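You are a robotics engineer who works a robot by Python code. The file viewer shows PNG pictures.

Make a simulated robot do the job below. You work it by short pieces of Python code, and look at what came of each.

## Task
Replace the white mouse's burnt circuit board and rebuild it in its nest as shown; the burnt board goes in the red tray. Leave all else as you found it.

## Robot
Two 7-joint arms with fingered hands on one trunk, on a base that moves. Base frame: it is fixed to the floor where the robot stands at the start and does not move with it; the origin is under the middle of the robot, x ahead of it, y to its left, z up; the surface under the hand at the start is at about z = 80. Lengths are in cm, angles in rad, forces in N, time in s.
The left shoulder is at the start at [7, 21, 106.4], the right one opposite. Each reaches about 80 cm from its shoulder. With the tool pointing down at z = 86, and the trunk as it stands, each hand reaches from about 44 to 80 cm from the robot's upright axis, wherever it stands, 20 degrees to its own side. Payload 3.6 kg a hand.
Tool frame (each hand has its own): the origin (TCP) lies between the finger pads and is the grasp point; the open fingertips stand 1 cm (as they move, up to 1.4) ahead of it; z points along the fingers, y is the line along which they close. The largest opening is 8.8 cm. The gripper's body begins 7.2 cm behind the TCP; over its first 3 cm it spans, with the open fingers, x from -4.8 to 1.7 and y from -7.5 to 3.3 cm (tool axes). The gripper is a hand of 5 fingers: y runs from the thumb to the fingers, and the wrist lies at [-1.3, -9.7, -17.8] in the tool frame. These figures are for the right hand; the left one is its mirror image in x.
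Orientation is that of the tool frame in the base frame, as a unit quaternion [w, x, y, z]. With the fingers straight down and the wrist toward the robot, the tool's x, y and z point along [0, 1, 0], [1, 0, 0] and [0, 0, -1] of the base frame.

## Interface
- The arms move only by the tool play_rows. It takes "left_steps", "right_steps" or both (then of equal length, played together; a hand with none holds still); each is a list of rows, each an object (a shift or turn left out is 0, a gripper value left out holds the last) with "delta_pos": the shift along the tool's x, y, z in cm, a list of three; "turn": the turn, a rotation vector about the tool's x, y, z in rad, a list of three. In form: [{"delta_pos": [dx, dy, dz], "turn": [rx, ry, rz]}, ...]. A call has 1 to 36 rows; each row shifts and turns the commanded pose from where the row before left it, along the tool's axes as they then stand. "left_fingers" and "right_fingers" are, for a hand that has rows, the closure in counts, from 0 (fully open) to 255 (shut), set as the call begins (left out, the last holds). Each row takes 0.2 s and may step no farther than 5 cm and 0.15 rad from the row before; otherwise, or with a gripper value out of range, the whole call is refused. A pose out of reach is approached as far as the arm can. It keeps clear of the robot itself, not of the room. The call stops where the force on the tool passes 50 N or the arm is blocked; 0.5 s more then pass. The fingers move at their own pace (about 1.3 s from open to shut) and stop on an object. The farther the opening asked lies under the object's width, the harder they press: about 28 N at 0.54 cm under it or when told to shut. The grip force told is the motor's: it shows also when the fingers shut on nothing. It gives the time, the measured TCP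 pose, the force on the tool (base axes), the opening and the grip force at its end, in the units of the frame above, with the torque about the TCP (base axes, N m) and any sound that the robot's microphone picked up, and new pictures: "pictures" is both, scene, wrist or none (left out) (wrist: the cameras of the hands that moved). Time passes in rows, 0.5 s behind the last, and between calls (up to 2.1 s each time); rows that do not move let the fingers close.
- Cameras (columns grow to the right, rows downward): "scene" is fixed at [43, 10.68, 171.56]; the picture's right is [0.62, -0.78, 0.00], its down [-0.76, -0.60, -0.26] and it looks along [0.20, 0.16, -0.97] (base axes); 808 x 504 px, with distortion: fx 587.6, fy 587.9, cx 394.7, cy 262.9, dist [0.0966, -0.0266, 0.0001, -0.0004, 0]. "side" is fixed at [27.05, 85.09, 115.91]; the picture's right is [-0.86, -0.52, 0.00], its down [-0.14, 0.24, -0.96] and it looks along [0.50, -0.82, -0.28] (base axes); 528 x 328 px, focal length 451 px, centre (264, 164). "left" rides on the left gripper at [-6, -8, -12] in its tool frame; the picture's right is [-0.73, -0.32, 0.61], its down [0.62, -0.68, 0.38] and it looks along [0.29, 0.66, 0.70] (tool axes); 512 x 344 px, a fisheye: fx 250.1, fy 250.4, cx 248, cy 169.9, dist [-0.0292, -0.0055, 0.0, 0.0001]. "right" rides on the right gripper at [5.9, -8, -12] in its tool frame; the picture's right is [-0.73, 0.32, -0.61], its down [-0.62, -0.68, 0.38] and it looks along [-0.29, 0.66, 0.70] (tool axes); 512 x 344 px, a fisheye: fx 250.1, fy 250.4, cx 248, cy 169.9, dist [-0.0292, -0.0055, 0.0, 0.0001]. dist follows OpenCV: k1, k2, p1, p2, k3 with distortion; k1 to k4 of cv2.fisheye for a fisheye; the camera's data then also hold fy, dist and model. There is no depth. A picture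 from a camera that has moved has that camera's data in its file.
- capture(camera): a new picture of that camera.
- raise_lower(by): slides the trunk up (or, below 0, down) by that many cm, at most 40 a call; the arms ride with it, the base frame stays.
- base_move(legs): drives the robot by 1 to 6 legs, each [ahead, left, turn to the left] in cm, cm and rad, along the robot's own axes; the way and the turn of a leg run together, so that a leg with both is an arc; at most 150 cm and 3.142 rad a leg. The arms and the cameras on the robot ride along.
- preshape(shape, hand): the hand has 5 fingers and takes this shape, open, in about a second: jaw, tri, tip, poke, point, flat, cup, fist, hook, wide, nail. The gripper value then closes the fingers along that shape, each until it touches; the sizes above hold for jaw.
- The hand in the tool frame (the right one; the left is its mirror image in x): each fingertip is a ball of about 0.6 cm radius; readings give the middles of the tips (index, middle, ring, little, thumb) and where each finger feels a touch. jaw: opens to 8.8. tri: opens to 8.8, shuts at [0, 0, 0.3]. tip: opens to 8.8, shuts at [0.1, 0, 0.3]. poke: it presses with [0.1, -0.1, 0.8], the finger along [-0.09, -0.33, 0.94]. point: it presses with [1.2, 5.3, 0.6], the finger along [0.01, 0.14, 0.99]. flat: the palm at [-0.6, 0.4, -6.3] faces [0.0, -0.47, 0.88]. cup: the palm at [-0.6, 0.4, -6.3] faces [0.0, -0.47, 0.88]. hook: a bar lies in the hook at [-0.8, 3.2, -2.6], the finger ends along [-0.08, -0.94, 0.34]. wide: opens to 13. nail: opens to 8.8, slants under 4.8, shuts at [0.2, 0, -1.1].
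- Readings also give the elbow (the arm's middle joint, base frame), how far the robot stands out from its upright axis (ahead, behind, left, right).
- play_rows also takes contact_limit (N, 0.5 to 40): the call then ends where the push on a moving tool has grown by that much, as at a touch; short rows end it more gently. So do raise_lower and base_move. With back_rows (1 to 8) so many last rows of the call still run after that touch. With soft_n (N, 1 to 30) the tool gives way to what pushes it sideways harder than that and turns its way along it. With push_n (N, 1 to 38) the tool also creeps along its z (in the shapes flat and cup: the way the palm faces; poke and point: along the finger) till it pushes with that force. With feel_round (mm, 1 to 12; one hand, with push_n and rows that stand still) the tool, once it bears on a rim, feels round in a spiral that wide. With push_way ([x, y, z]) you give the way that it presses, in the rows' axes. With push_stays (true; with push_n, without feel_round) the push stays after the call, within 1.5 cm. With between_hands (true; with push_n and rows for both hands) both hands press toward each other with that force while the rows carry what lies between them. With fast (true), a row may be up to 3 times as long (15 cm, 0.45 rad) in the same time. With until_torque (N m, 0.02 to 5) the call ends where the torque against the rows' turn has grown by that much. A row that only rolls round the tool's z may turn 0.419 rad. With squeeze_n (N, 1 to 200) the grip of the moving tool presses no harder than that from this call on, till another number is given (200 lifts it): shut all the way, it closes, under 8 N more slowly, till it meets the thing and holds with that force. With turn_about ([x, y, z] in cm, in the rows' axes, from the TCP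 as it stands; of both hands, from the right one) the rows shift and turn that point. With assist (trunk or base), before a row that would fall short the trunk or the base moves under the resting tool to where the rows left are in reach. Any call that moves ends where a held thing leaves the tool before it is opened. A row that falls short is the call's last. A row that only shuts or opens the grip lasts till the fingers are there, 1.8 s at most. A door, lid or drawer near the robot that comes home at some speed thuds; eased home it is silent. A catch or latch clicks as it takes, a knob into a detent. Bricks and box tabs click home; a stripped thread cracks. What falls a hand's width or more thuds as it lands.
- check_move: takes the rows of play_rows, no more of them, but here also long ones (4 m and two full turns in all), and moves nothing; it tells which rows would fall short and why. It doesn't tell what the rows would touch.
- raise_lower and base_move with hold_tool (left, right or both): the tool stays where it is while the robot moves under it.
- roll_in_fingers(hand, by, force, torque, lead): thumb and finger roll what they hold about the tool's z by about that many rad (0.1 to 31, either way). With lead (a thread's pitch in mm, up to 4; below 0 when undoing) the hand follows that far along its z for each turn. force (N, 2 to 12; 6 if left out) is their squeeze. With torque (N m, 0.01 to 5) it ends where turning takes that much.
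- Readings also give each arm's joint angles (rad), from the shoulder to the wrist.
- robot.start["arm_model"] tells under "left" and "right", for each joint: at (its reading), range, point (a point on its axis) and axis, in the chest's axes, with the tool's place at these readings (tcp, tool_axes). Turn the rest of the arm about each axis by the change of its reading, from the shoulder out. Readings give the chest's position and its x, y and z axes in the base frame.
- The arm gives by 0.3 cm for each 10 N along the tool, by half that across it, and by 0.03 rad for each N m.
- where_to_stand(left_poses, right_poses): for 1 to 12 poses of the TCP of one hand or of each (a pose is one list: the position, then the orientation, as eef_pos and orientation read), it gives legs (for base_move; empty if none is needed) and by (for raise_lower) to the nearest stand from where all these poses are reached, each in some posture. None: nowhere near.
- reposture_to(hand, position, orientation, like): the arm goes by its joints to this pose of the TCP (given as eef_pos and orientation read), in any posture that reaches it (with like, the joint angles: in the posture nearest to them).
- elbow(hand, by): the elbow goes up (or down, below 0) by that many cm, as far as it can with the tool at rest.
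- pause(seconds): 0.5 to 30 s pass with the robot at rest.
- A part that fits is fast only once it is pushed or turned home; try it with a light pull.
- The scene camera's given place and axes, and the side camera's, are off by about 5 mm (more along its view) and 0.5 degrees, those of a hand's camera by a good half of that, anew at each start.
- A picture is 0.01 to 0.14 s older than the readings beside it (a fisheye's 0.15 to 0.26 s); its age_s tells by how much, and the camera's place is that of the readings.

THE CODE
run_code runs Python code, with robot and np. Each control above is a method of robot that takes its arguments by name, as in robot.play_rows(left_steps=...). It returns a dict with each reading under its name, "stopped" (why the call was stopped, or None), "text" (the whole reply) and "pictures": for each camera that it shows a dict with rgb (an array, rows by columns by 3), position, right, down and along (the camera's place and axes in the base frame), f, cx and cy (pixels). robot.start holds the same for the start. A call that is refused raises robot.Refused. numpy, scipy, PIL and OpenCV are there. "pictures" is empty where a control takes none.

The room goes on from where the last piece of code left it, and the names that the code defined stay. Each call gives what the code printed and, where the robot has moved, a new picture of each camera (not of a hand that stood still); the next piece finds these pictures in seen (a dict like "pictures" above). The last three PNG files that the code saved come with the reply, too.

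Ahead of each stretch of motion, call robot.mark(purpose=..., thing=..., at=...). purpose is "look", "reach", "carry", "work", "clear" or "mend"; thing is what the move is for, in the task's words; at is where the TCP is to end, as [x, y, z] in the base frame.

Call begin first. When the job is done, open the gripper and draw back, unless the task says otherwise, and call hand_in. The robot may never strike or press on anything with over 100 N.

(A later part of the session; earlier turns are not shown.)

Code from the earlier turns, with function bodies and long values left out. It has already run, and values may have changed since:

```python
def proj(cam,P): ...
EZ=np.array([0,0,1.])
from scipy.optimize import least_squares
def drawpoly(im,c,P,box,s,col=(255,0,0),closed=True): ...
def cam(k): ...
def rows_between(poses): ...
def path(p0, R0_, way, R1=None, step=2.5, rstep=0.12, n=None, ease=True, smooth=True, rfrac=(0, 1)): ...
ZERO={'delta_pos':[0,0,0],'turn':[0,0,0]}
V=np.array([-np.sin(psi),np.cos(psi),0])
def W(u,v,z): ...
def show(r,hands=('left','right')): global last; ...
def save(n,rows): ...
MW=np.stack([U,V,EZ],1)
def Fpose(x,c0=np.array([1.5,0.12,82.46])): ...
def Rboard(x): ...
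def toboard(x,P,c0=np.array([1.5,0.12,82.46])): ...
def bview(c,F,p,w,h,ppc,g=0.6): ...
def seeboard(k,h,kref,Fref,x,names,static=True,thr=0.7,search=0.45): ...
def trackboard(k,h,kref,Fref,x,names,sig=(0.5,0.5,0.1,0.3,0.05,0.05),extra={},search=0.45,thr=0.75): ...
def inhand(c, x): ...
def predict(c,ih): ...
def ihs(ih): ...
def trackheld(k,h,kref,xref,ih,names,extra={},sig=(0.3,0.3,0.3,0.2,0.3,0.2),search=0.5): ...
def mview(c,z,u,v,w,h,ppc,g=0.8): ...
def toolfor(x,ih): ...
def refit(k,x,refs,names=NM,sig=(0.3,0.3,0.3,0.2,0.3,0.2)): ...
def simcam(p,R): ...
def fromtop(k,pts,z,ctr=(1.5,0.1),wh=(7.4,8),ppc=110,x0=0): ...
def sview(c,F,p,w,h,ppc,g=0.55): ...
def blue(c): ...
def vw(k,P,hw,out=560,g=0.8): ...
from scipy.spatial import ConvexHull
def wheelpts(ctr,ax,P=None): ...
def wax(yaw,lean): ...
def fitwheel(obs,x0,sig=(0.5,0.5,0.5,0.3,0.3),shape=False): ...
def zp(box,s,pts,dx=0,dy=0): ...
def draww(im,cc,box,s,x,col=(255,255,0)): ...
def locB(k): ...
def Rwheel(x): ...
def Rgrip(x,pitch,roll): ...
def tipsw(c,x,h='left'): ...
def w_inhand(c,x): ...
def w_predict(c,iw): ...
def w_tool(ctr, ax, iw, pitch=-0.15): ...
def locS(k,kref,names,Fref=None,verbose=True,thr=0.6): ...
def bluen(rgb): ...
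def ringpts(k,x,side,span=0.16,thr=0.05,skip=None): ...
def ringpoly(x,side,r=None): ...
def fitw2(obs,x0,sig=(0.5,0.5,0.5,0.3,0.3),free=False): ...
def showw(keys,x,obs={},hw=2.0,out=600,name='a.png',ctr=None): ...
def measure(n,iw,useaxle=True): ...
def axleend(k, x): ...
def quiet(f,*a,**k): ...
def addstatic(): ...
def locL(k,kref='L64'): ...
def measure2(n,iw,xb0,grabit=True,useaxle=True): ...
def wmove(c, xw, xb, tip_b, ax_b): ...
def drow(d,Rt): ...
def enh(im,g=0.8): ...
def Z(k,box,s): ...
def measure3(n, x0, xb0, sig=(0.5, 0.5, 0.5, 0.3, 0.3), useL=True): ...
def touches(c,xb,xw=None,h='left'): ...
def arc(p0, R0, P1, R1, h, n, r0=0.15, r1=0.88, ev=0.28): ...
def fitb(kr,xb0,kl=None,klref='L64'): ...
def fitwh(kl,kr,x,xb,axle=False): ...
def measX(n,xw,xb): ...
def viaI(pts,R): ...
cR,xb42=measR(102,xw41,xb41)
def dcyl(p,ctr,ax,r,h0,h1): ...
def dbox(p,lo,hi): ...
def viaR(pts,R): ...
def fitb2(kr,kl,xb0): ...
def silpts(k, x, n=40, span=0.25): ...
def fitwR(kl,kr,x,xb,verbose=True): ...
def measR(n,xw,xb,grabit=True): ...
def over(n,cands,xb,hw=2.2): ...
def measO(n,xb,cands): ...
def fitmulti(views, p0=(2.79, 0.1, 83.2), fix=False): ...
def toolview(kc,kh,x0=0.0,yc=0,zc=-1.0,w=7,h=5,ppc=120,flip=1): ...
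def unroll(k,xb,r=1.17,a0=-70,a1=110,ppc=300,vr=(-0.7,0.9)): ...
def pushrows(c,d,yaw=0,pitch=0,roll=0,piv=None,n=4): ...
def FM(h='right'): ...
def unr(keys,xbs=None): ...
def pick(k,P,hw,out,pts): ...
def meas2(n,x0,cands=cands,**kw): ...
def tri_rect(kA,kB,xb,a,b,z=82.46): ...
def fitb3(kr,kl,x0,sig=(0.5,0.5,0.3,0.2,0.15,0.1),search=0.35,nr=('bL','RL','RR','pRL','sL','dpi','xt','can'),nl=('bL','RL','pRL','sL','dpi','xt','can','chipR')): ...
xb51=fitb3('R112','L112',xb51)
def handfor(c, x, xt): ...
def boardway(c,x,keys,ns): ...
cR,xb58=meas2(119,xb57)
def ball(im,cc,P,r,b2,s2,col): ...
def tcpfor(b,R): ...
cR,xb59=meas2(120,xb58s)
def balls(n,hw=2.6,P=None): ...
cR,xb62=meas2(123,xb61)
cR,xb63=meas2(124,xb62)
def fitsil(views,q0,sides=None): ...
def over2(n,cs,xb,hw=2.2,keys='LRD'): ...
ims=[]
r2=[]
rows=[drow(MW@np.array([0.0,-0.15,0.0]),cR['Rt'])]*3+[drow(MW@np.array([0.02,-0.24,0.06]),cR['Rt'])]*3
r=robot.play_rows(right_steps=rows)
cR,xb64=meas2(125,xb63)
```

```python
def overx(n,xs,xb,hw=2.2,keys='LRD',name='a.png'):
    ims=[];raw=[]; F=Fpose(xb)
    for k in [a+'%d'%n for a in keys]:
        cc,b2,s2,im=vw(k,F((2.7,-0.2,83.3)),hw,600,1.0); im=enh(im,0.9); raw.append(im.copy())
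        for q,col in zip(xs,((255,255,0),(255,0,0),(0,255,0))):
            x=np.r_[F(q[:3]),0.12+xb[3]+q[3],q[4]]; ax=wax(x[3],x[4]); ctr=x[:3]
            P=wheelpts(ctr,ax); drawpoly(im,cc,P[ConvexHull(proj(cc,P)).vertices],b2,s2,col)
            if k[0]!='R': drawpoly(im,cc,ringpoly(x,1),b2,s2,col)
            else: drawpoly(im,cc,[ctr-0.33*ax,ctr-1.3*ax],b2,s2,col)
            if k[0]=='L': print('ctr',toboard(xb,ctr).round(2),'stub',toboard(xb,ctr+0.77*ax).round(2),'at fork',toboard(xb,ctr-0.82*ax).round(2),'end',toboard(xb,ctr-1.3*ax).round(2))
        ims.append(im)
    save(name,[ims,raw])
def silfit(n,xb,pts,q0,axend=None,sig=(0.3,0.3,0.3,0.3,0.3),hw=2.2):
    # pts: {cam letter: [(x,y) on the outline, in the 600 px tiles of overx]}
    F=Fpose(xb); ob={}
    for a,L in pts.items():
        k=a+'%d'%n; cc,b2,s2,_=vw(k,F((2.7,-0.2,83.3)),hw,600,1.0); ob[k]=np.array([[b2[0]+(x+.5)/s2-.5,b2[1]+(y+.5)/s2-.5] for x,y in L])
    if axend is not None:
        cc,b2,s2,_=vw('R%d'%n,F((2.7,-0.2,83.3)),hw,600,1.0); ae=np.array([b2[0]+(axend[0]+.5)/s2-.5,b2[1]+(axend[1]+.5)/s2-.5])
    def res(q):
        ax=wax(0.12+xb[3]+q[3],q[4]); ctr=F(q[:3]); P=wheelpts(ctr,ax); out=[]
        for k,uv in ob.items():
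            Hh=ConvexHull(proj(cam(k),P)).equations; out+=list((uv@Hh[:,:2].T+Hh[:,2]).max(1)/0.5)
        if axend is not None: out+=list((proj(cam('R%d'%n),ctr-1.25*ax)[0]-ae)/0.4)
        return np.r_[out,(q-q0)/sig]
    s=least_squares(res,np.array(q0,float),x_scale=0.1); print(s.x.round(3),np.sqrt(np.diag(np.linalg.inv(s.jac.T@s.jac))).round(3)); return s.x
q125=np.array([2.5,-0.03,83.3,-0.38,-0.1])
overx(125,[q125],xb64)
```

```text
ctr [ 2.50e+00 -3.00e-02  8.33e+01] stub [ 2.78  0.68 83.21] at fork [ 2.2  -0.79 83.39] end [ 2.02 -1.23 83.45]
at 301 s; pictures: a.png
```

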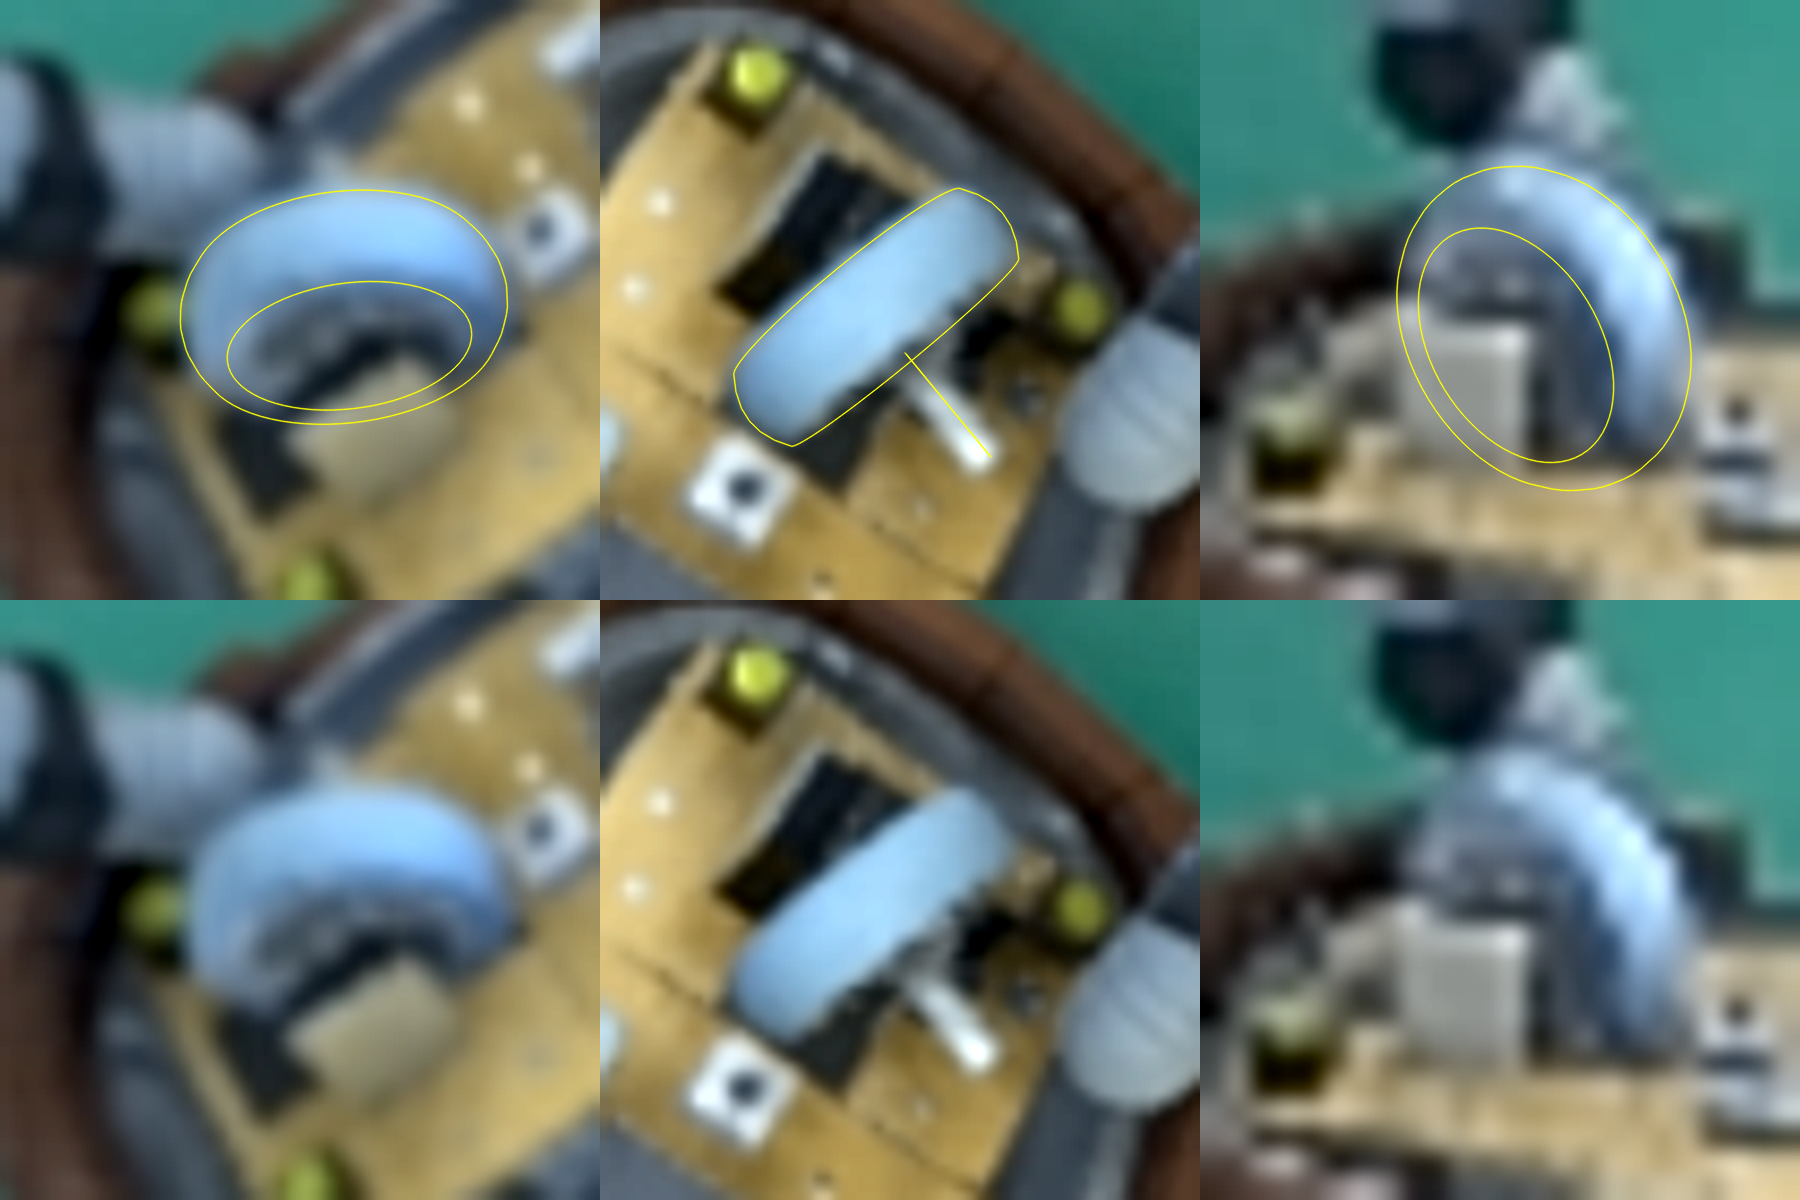

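```python
IDX=np.array([0.03,1.6,0.35]); TB=np.array([-0.06,0.03,0.18])   # estimate minus true fingertip place
xb64s=np.array([-0.01,0.07,-0.05,0.032,0,0]); F=Fpose(xb64s)
p0,R0=cR['tcp'],cR['Rt']
def tipat(b,R,xb): return Fpose(xb)(np.array(b)+TB)-R@IDX
print('now true',(toboard(xb64s,p0+R0@IDX)-TB).round(2))
axd=np.array([0.39,0.917,-0.09]); E0=np.array([1.99,-1.22,83.43]); off=np.array([-0.09,-0.52,0.19])
a=tipat(E0+off-0.35*axd,R0,xb64s); b=tipat(E0+off+0.27*axd,R0,xb64s)
ps=path(p0,R0,[p0+MW@np.array([-0.3,-0.12,0.3]),a],n=5)+path(a,R0,[b],n=4,ease=False)[1:]
for p,_ in ps: print((toboard(xb64s,p+R0@IDX)-TB).round(2))
robot.mark(purpose='mend',thing='scroll wheel axle',at=[float(v) for v in b])
r=robot.play_rows(right_steps=rows_between(ps)+[ZERO]*2,contact_limit=3); show(r,('right',)); FM()
print(last['right_fingertips'])
cR,xb65=meas2(126,xb64)
print('true tip',(toboard(xb65,cR['tcp']+cR['Rt']@np.array(last['right_fingertips'][0]))-TB).round(2))
overx(126,[q125,q125+np.r_[0.12*axd,0,0]],xb65)
```

```text
now true [ 2.87 -2.11 83.17]
[ 2.87 -2.11 83.17]
[ 2.75 -2.15 83.29]
[ 2.52 -2.19 83.45]
[ 2.21 -2.15 83.55]
[ 1.94 -2.09 83.61]
[ 1.76 -2.06 83.65]
[ 1.82 -1.92 83.64]
[ 1.88 -1.78 83.62]
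[ 1.94 -1.63 83.61]
[ 2.01 -1.49 83.6 ]
t 303.6 stopped: stopped in row 11 (right hand): the force on the tool changed by as much as was asked; the commanded pose now lies on the row's line, as far along as the tool got
  right [56.72, 17.42, 84.32] M [ 0.5  -1.47 84.32] [-0.074, 0.663, 0.745, -0.023] F [0.2, -0.7, 0.5] T [0.0, -0.02, -0.05] gap 2.16 grip 0.0 q [1.618, 0.147, -2.007, 2.063, -2.306, 1.175, -1.29]
  | left_mean force: [-0.14, 0.06, -0.19]
  | right_mean force: [0.02, -2.08, 0.78]
  | right_touch: [[0.41, 1.62, 0.53], -, -, -, -]
  | stopped in row 11 (right hand): the force on the tool changed by as much as was asked; the commanded pose now lies on the row's line, as far along as the tool got
F(M) [ 0.1 -0.7  0.5] T(M) [-0.002 -0.02  -0.05 ]
[[-0.01, 1.48, 0.23], [-0.67, -0.25, -4.1], [-2.19, -0.59, -4.57], [-3.02, -0.67, -5.23], [0.0, -1.71, 0.17]]
L126 11 med 0.23 corr [-0.012 -0.097 -0.059 -0.005 -0.004  0.001] sd [0.01 0.01 0.02] tcp M [ 7.05  7.4  87.4 ]
R126 17 med 0.21 corr [-0.029  0.074 -0.154  0.001  0.001  0.   ] sd [0.01 0.02 0.02] tcp M [ 0.41 -1.45 84.29]
board [ 0.01   0.11  -0.058  0.021  0.007 -0.007] sd [0.009 0.009 0.019 0.004 0.01  0.009] res 0.66 {'R126': ['bL', 'RL', 'pRL', 'sL', 'dpi', 'xt', 'can'], 'L126': ['bL', 'RL', 'pRL', 'sL', 'dpi', 'xt', 'can', 'chipR']}
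tips [[1.82, -1.55, 83.93], [-1.33, -1.48, 84.44]]
0 tip [-0.01, 1.48, 0.23] touch [ 1.92 -1.11 83.65] 
4 tip [0.0, -1.71, 0.17] touch None 
true tip [ 1.88 -1.58 83.75]
ctr [ 2.50e+00 -3.00e-02  8.33e+01] stub [ 2.78  0.68 83.22] at fork [ 2.2  -0.79 83.39] end [ 2.02 -1.23 83.44]
ctr [2.550e+00 8.000e-02 8.329e+01] stub [ 2.83  0.79 83.21] at fork [ 2.24 -0.68 83.38] end [ 2.07 -1.12 83.43]
at 304 s; pictures: scene, right, side, b.png, a.png
```

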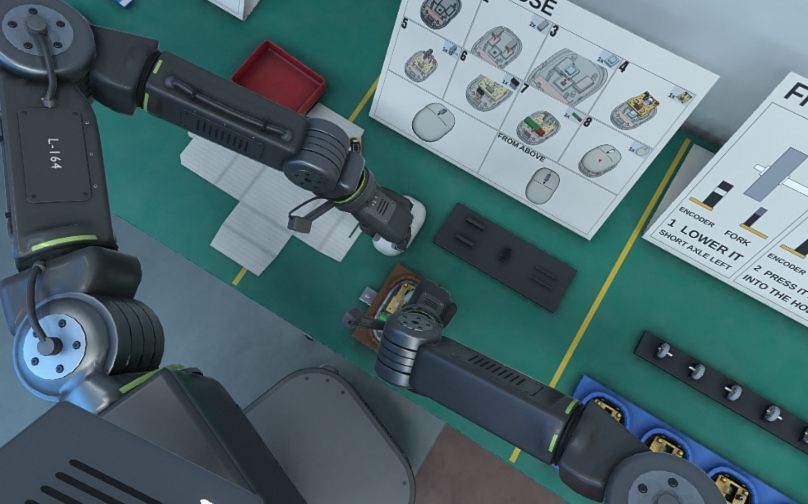

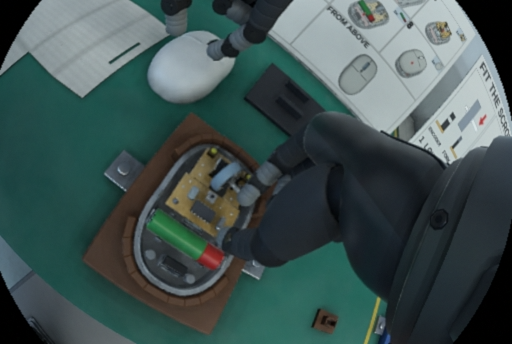

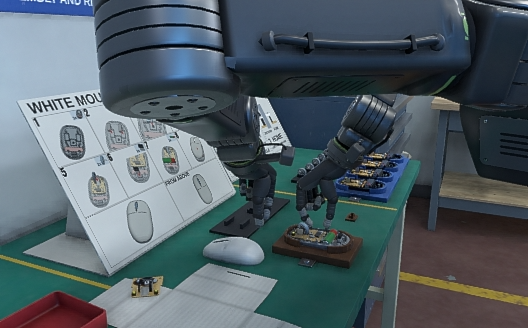

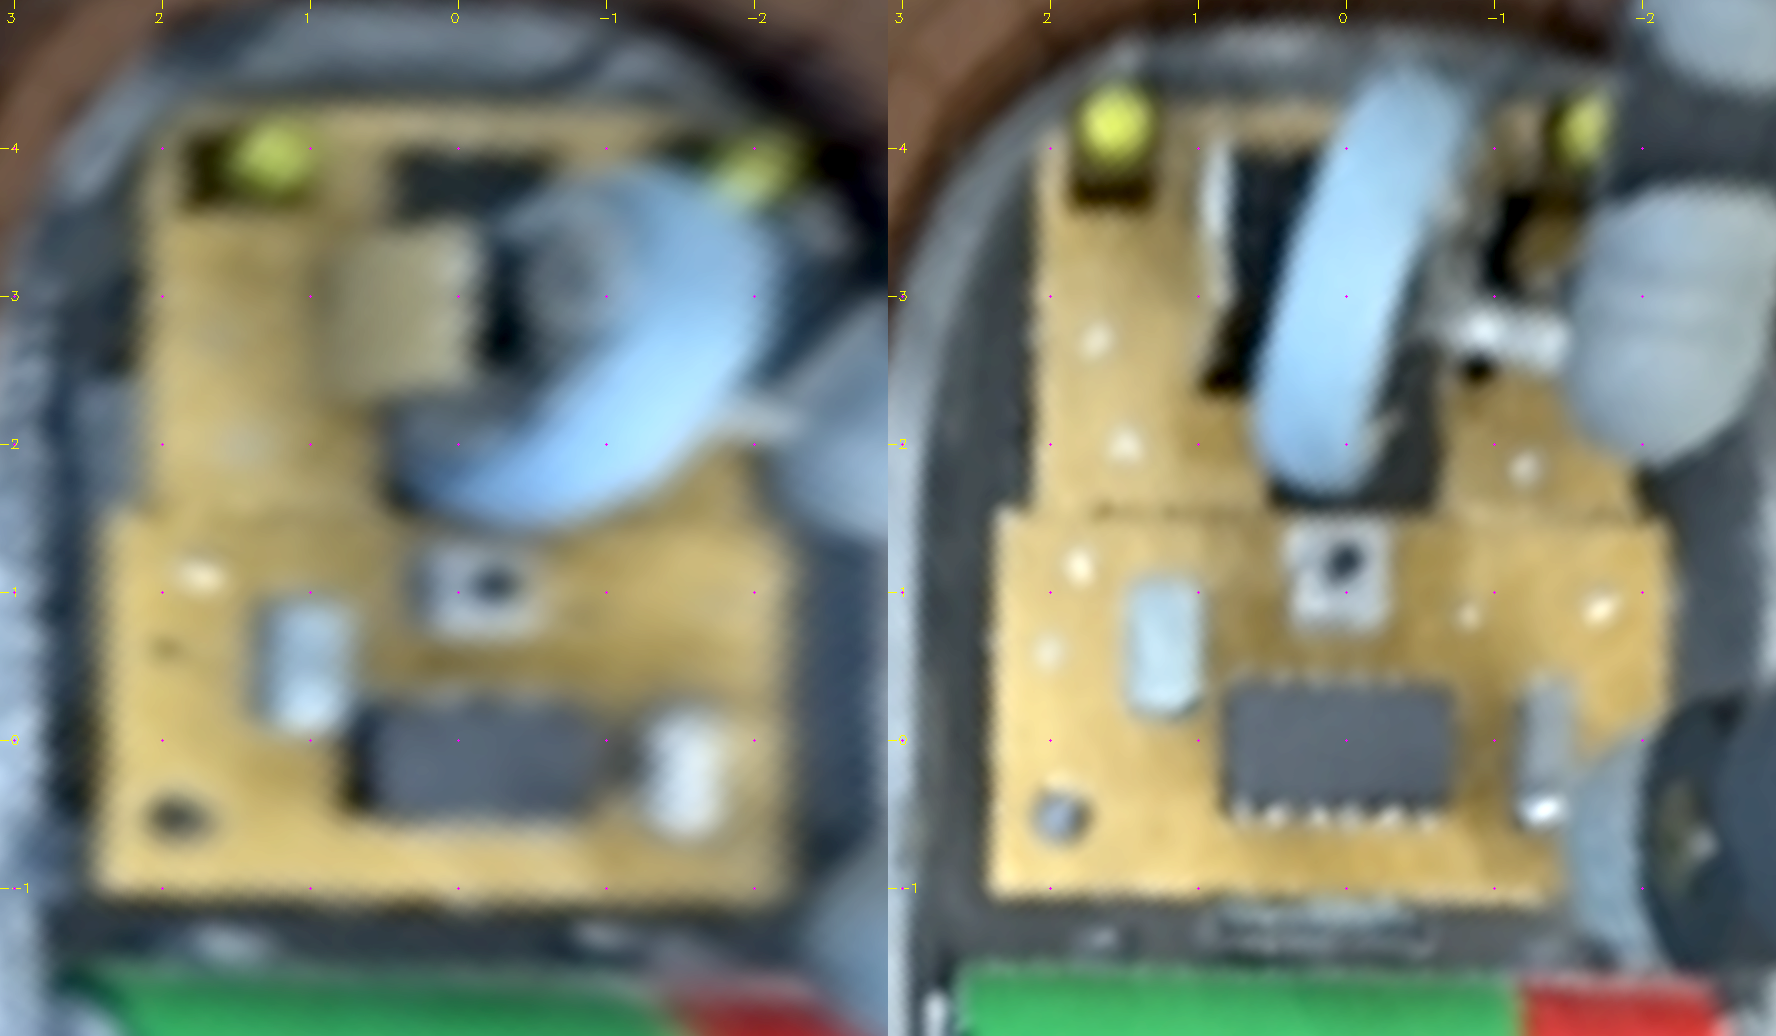

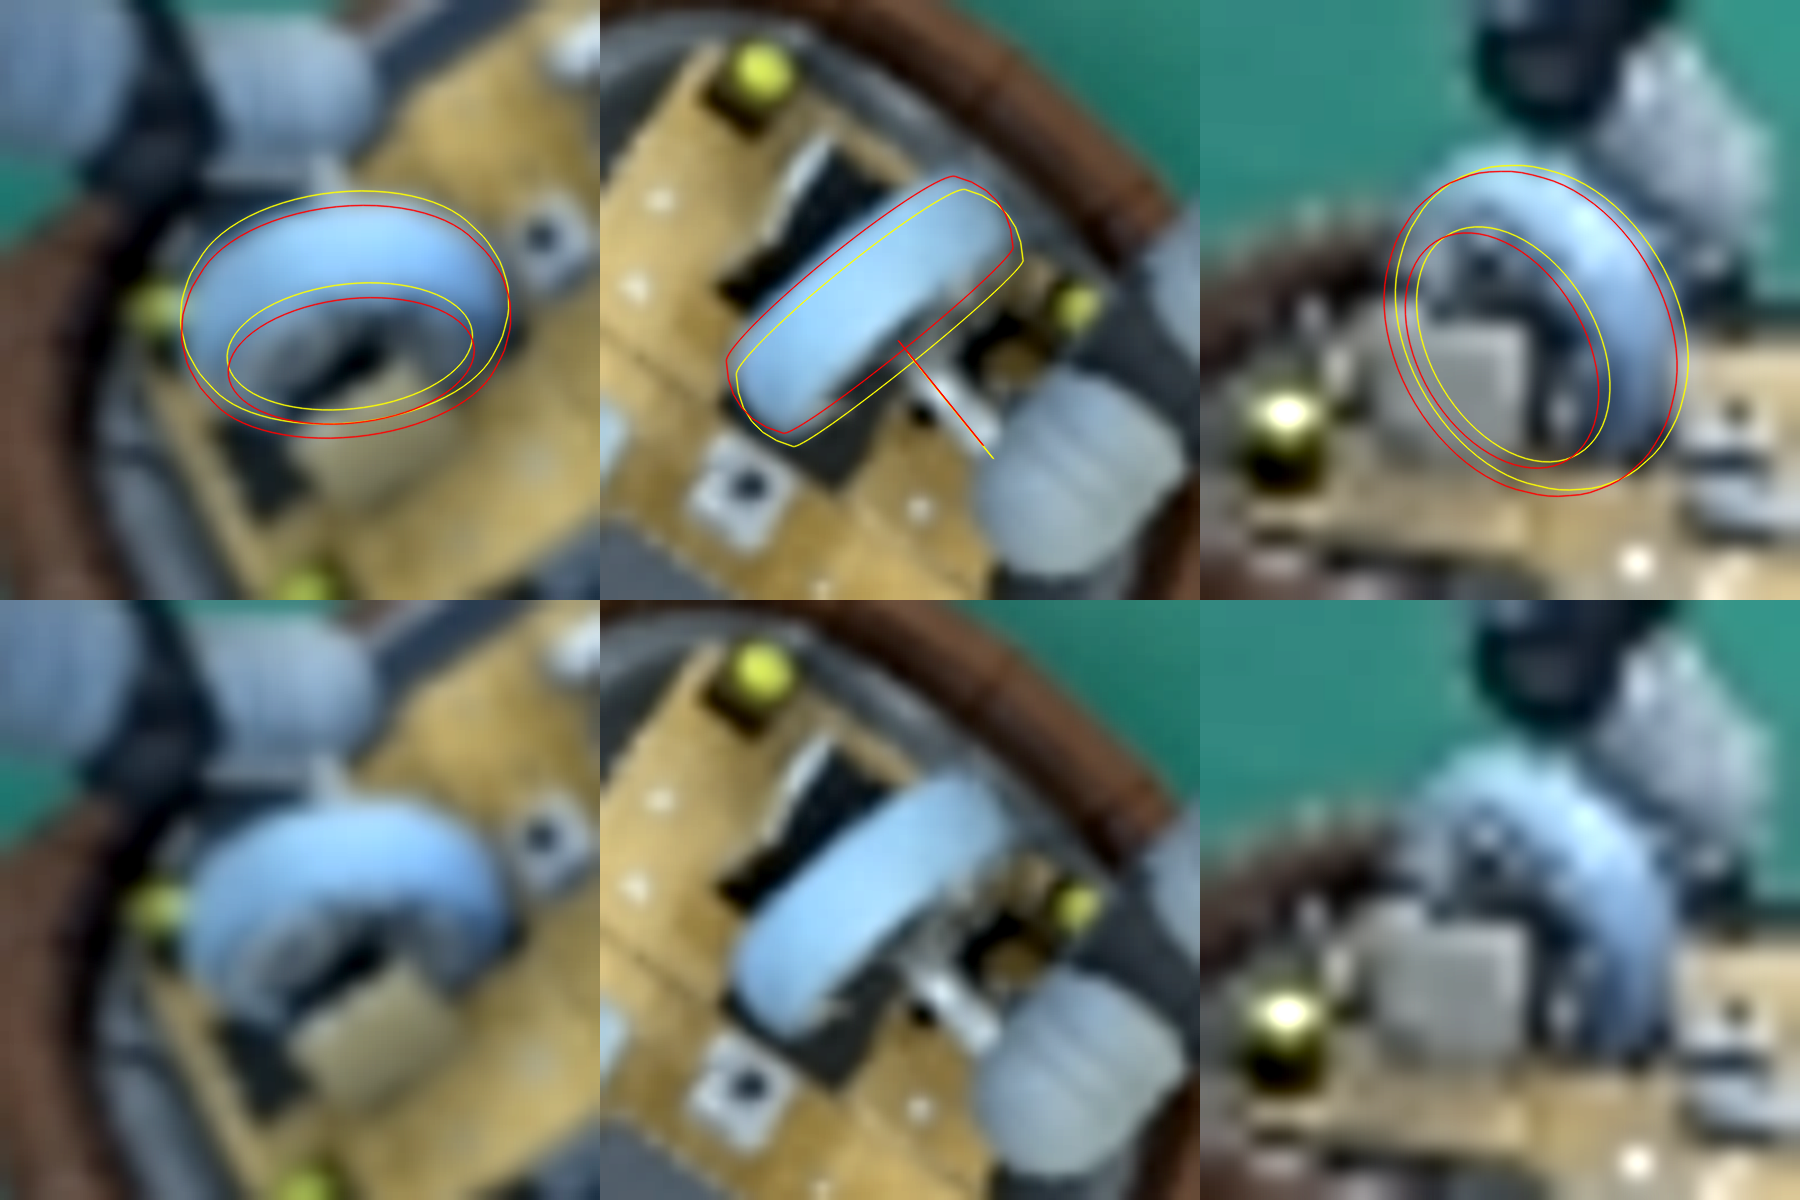

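```python
T0=np.array([2.8,0.8,83.21])
def Eax(u,z): return np.array([u,0.8-np.sqrt(2.07**2-(u-2.8)**2-(z-83.21)**2),z])
E0=Eax(2.08,83.55); p0,R0=cR['tcp'],cR['Rt']; Rb=Rboard(xb65)@MW
pts=[Eax(2.11,83.6),Eax(2.15,83.72),Eax(2.22,83.8),Eax(2.36,83.83),Eax(2.52,83.83),Eax(2.66,83.79),Eax(2.76,83.72)]
ps=[(p0,R0)]+[(p0+Rb@(E-E0+np.array([0.02,0.13,0])),R0) for E in pts]
robot.mark(purpose='mend',thing='scroll wheel axle',at=[float(v) for v in ps[-1][0]])
r=robot.play_rows(right_steps=rows_between(ps)+[ZERO]*2,contact_limit=9); show(r,('right',)); FM()
print(last['right_fingertips'])
cR,xb66=meas2(127,xb65)
print('true tip',(toboard(xb66,cR['tcp']+cR['Rt']@np.array(last['right_fingertips'][0]))-TB).round(2))
def qfromE(E):
    d=T0-E; d/=np.linalg.norm(d); return np.r_[T0-0.77*d,np.arctan2(-d[0],d[1]),np.arcsin(d[2])]
overx(127,[qfromE(pts[-1])],xb66)
```

```text
t 305.5 stopped: None
  right [57.3, 17.54, 84.31] M [ 1.09 -1.42 84.31] [-0.074, 0.662, 0.745, -0.023] F [0.1, 0.4, -0.6] T [0.0, 0.01, -0.01] gap 1.9 grip 0.1 q [1.62, 0.145, -2.004, 2.042, -2.295, 1.161, -1.309]
  | left_mean force: [0.07, -0.17, 0.35]
  | right_mean force: [-0.07, -0.14, 0.17]
F(M) [ 0.1  0.4 -0.6] T(M) [ 0.001  0.01  -0.01 ]
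[[-0.01, 1.48, 0.23], [-0.67, -0.25, -4.1], [-2.19, -0.59, -4.57], [-3.02, -0.67, -5.23], [0.0, -1.71, 0.17]]
L127 10 med 0.24 corr [-0.026 -0.1   -0.059 -0.005 -0.004  0.001] sd [0.01 0.01 0.02] tcp M [ 7.05  7.4  87.41]
R127 17 med 0.18 corr [ 0.009  0.058 -0.052  0.001  0.002 -0.001] sd [0.01 0.01 0.02] tcp M [ 1.04 -1.42 84.38]
board [ 0.02   0.109 -0.056  0.02   0.003  0.011] sd [0.01  0.009 0.026 0.004 0.013 0.009] res 0.74 {'R127': ['bL', 'RL', 'pRL', 'sL', 'dpi', 'xt', 'can'], 'L127': ['bL', 'RL', 'pRL', 'sL', 'can', 'chipR']}
tips [[2.41, -1.53, 84.03], [-0.75, -1.47, 84.48]]
0 tip [-0.01, 1.48, 0.23] touch None 
4 tip [0.0, -1.71, 0.17] touch None 
true tip [ 2.47 -1.56 83.85]
ctr [2.79e+00 5.00e-02 8.34e+01] stub [ 2.8   0.8  83.21] at fork [ 2.77 -0.74 83.6 ] end [ 2.76 -1.2  83.72]
at 306 s; pictures: scene, right, side, b.png, a.png
```

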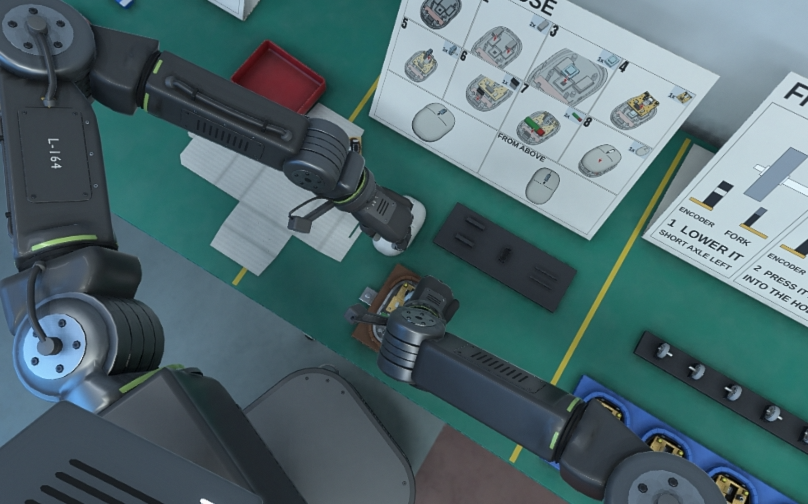

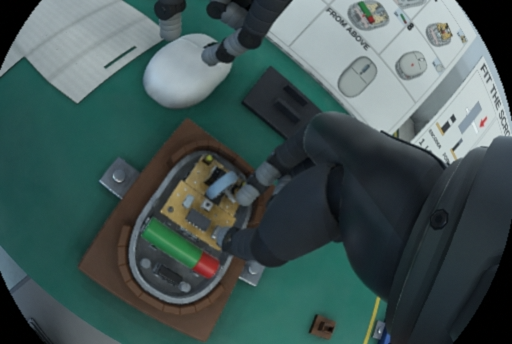

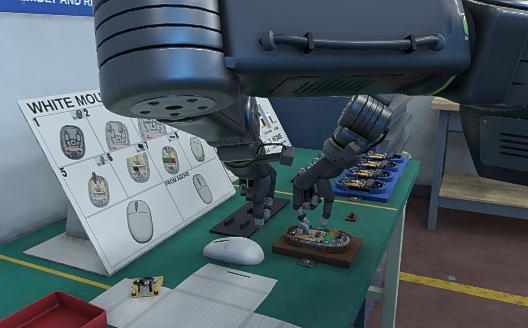

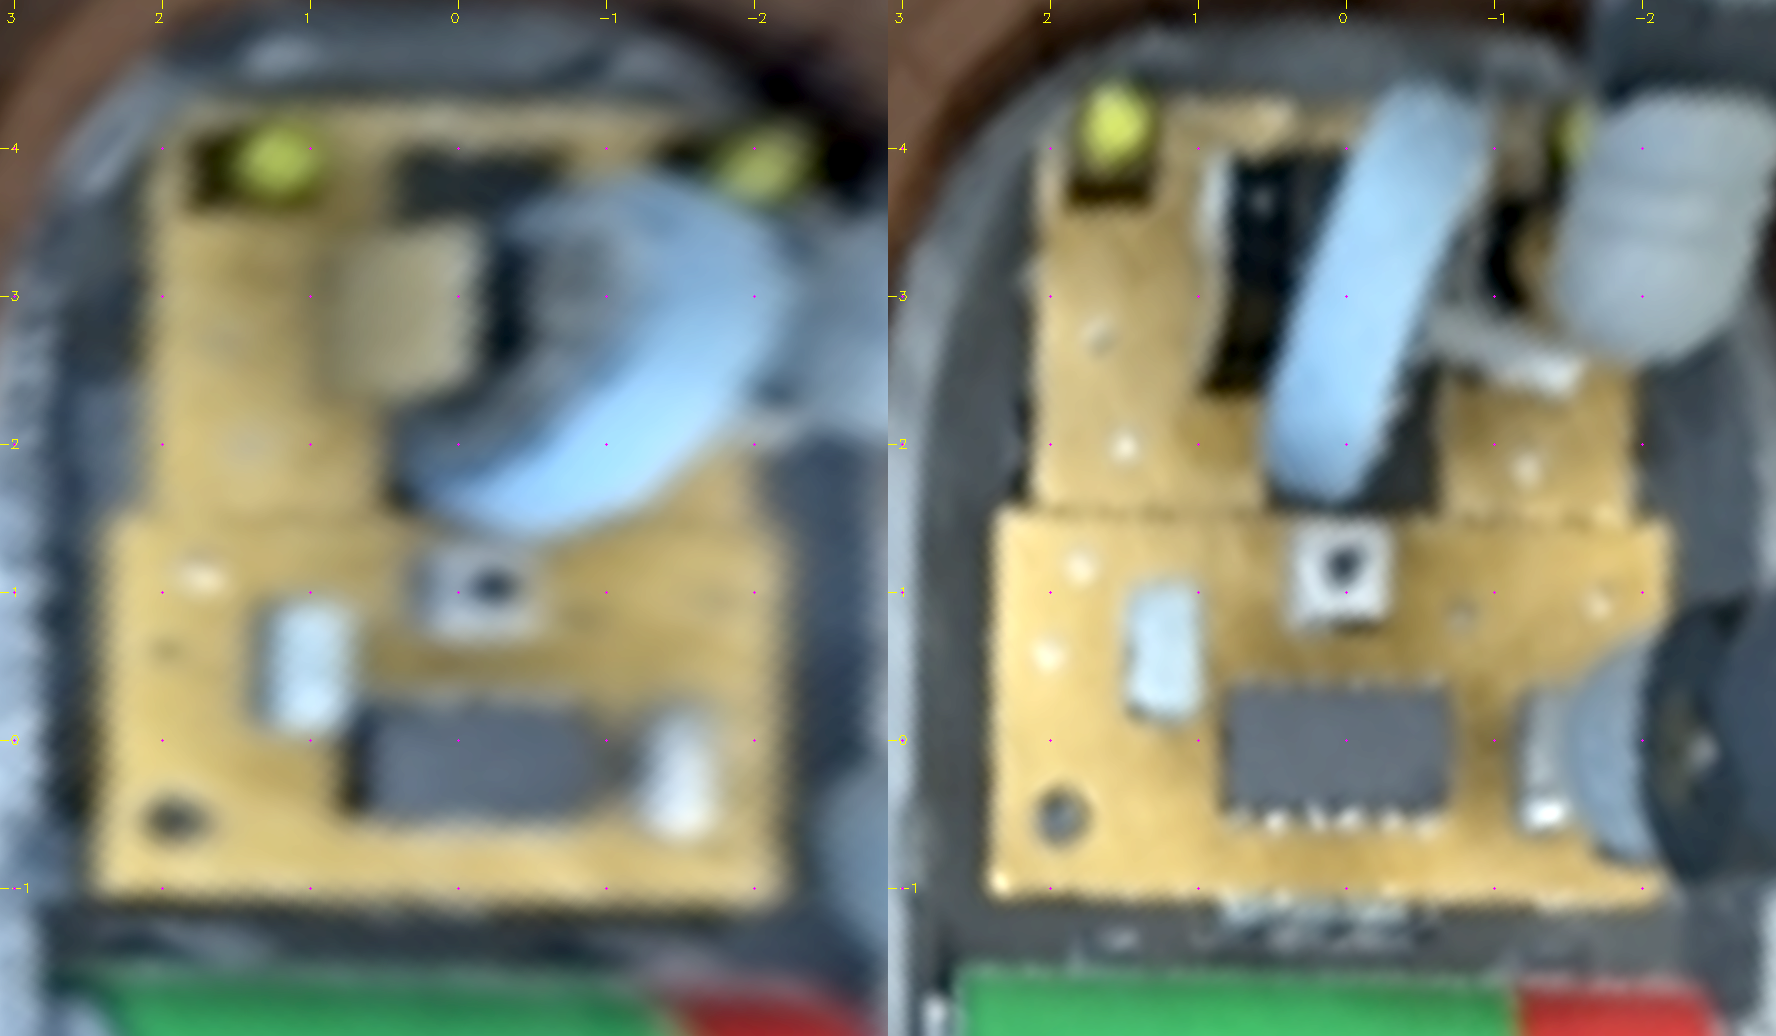

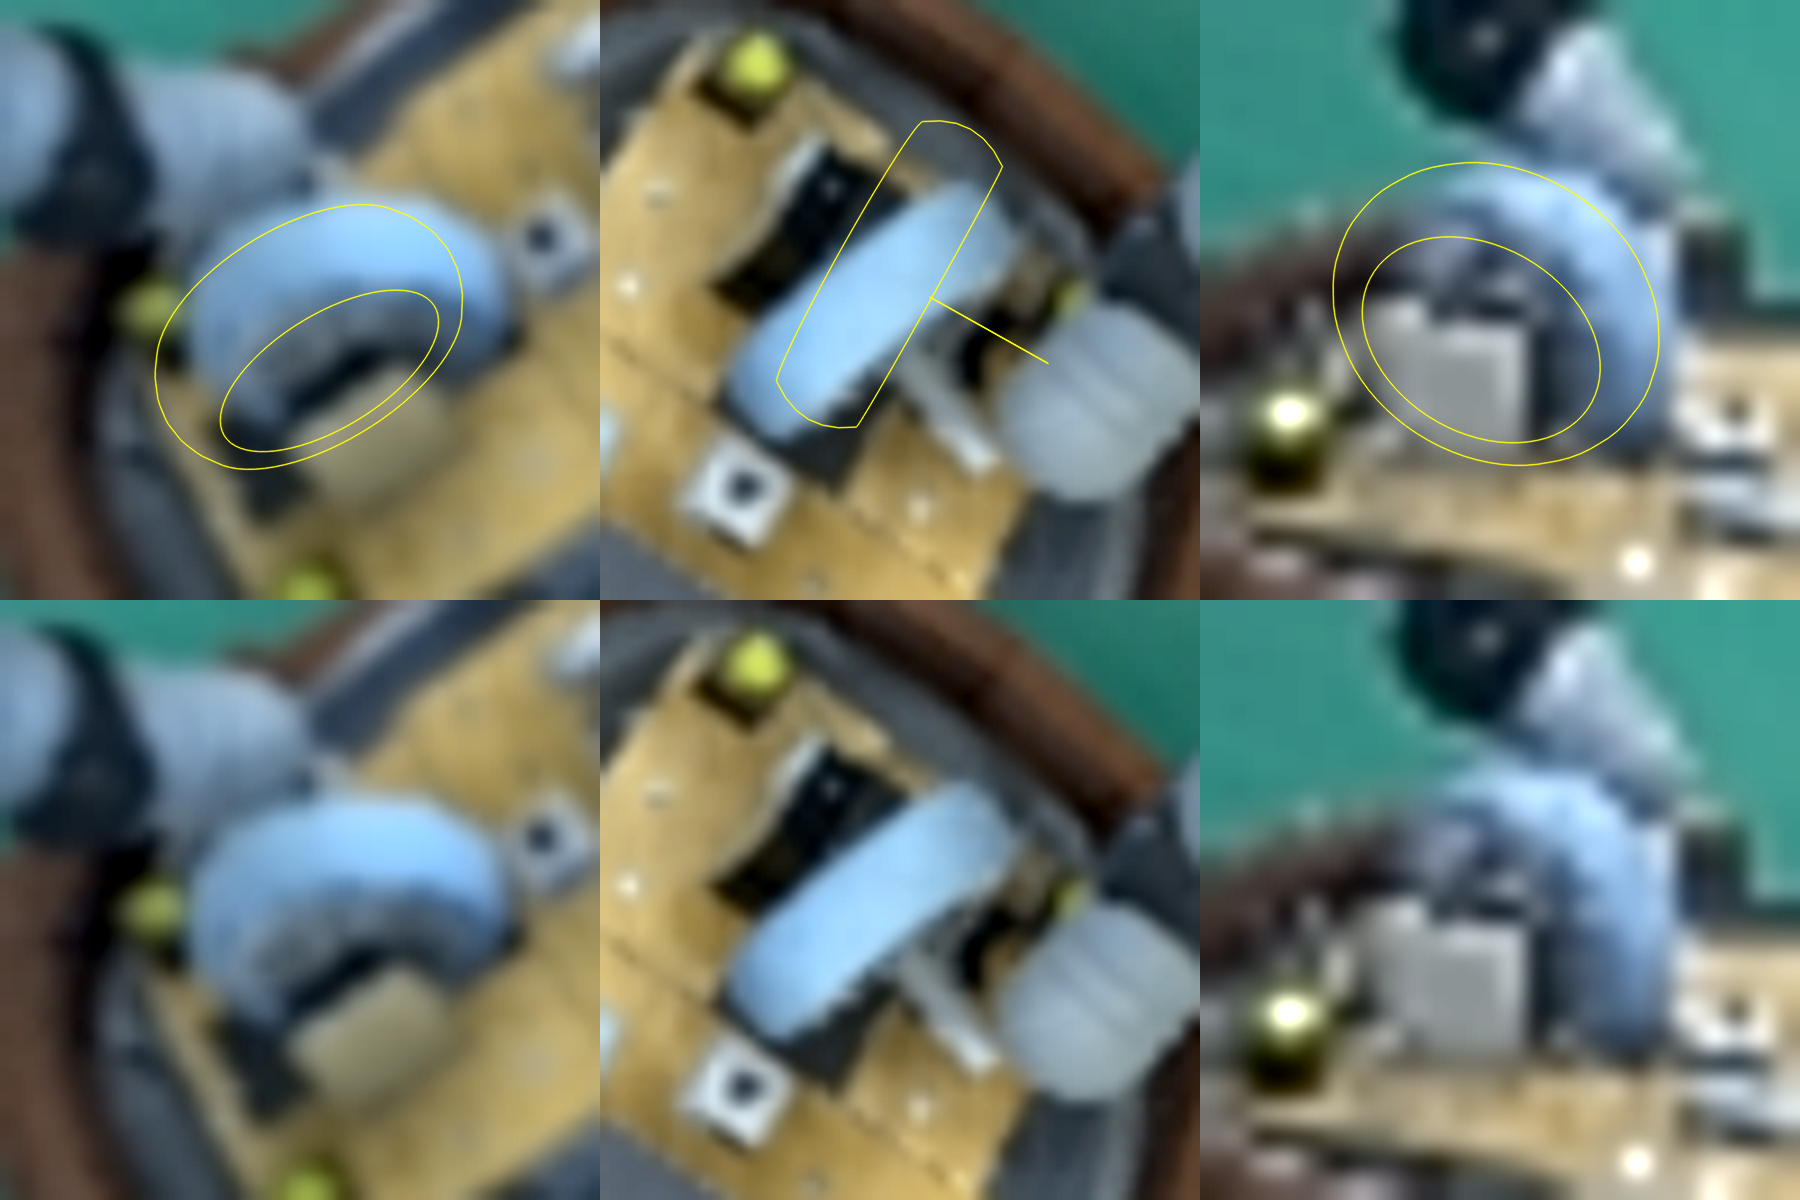

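```python
def axb(yaw,lean): return wax(yaw,lean)
def ballat(ctr,yaw,lean,a=0.72,b=0.72,r=0.53):
    ax=axb(yaw,lean); ef=np.cross(ax,EZ); ef/=np.linalg.norm(ef); eu=np.cross(ef,ax)
    return ctr+a*ef+b*eu-(0.31+r)*ax
def st(yaw,lean): return (T0-0.77*axb(yaw,lean),yaw,lean)
S=[(np.array([2.49,-0.03,83.31]),-0.40,-0.09),st(-0.37,-0.15),st(-0.33,-0.22),st(-0.29,-0.28),st(-0.2,-0.28),st(-0.11,-0.27),st(-0.03,-0.24),st(-0.03,-0.12),st(-0.03,0)]
for s in S:
    B=ballat(*s); q=np.clip(B,[2.4,-0.87,82.4],[3.1,-0.67,83.5]); Ef=T0-axb(s[1],s[2])*1.57/axb(s[1],s[2])[1]
    print(B.round(2),'fork clr',(np.linalg.norm(B-q)-0.55).round(2),'axle at fork',Ef.round(2))
print('now',(toboard(xb66,cR['tcp']+cR['Rt']@IDX)-TB).round(2))
```

```text
[ 2.85 -1.02 84.1 ] fork clr 0.07 axle at fork [ 2.14 -0.77 83.36]
[ 2.93 -0.84 84.16] fork clr 0.11 axle at fork [ 2.19 -0.77 83.46]
[ 3.02 -0.77 84.26] fork clr 0.21 axle at fork [ 2.26 -0.77 83.58]
[ 3.1  -0.7  84.35] fork clr 0.3 axle at fork [ 2.33 -0.77 83.68]
[ 3.24 -0.66 84.35] fork clr 0.31 axle at fork [ 2.48 -0.77 83.67]
[ 3.37 -0.63 84.33] fork clr 0.33 axle at fork [ 2.63 -0.77 83.65]
[ 3.48 -0.61 84.29] fork clr 0.33 axle at fork [ 2.75 -0.77 83.59]
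[ 3.47 -0.73 84.12] fork clr 0.17 axle at fork [ 2.75 -0.77 83.4 ]
[ 3.47 -0.83 83.93] fork clr 0.02 axle at fork [ 2.75 -0.77 83.21]
now [ 2.57 -1.52 83.72]
at 306 s; pictures: none, as the robot has not moved
```

```python
xb66s=np.array([0.015,0.11,-0.05,0.02,0,0])
p0,R0=cR['tcp'],cR['Rt']
Bs=[np.array([2.66,-1.45,83.98]),np.array([2.78,-1.22,84.12])]+[ballat(*s) for s in S[:7]]
ps=[(p0,R0)]+[(tipat(B,R0,xb66s),R0) for B in Bs]
robot.mark(purpose='mend',thing='scroll wheel',at=[float(v) for v in ps[-1][0]])
r=robot.play_rows(right_steps=rows_between(ps),contact_limit=4); show(r,('right',)); FM()
print(last['right_fingertips'])
cR,xb67=meas2(128,xb66)
print('true tip',(toboard(xb67,cR['tcp']+cR['Rt']@IDX)-TB).round(2))
overx(128,[np.r_[S[6][0],S[6][1],S[6][2]]],xb67)
```

```text
t 307.7 stopped: None
  right [58.05, 18.67, 85.06] M [ 1.97 -0.39 85.06] [-0.074, 0.662, 0.745, -0.023] F [0.4, -0.9, -0.2] T [0.0, 0.02, -0.01] gap 1.9 grip 0.0 q [1.628, 0.112, -1.981, 2.0, -2.257, 1.161, -1.332]
F(M) [ 0.3 -0.9 -0.2] T(M) [ 0.002  0.02  -0.01 ]
[[-0.01, 1.48, 0.23], [-0.67, -0.25, -4.1], [-2.19, -0.59, -4.57], [-3.02, -0.67, -5.23], [0.0, -1.71, 0.17]]
L128 8 med 0.23 corr [-0.019 -0.113 -0.069 -0.003 -0.005  0.002] sd [0.01 0.02 0.03] tcp M [ 7.05  7.39 87.4 ]
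R128 20 med 0.18 corr [ 0.037  0.056 -0.172  0.002  0.001  0.   ] sd [0.01 0.01 0.02] tcp M [ 1.95 -0.4  85.01]
board [-0.001  0.074 -0.094  0.016 -0.005  0.007] sd [0.008 0.01  0.021 0.004 0.01  0.01 ] res 0.73 {'R128': ['bL', 'RL', 'RR', 'pRL', 'sL', 'dpi', 'can'], 'L128': ['bL', 'RL', 'pRL', 'sL', 'dpi', 'xt', 'can', 'chipR']}
tips [[3.36, -0.5, 84.69], [0.2, -0.45, 85.16]]
0 tip [-0.01, 1.48, 0.23] touch None 
4 tip [0.0, -1.71, 0.17] touch None 
true tip [ 3.52 -0.48 84.38]
ctr [2.780e+00 5.000e-02 8.339e+01] stub [ 2.8   0.8  83.21] at fork [ 2.75 -0.74 83.58] end [ 2.74 -1.21 83.7 ]
at 308 s; pictures: scene, right, side, b.png, a.png
```

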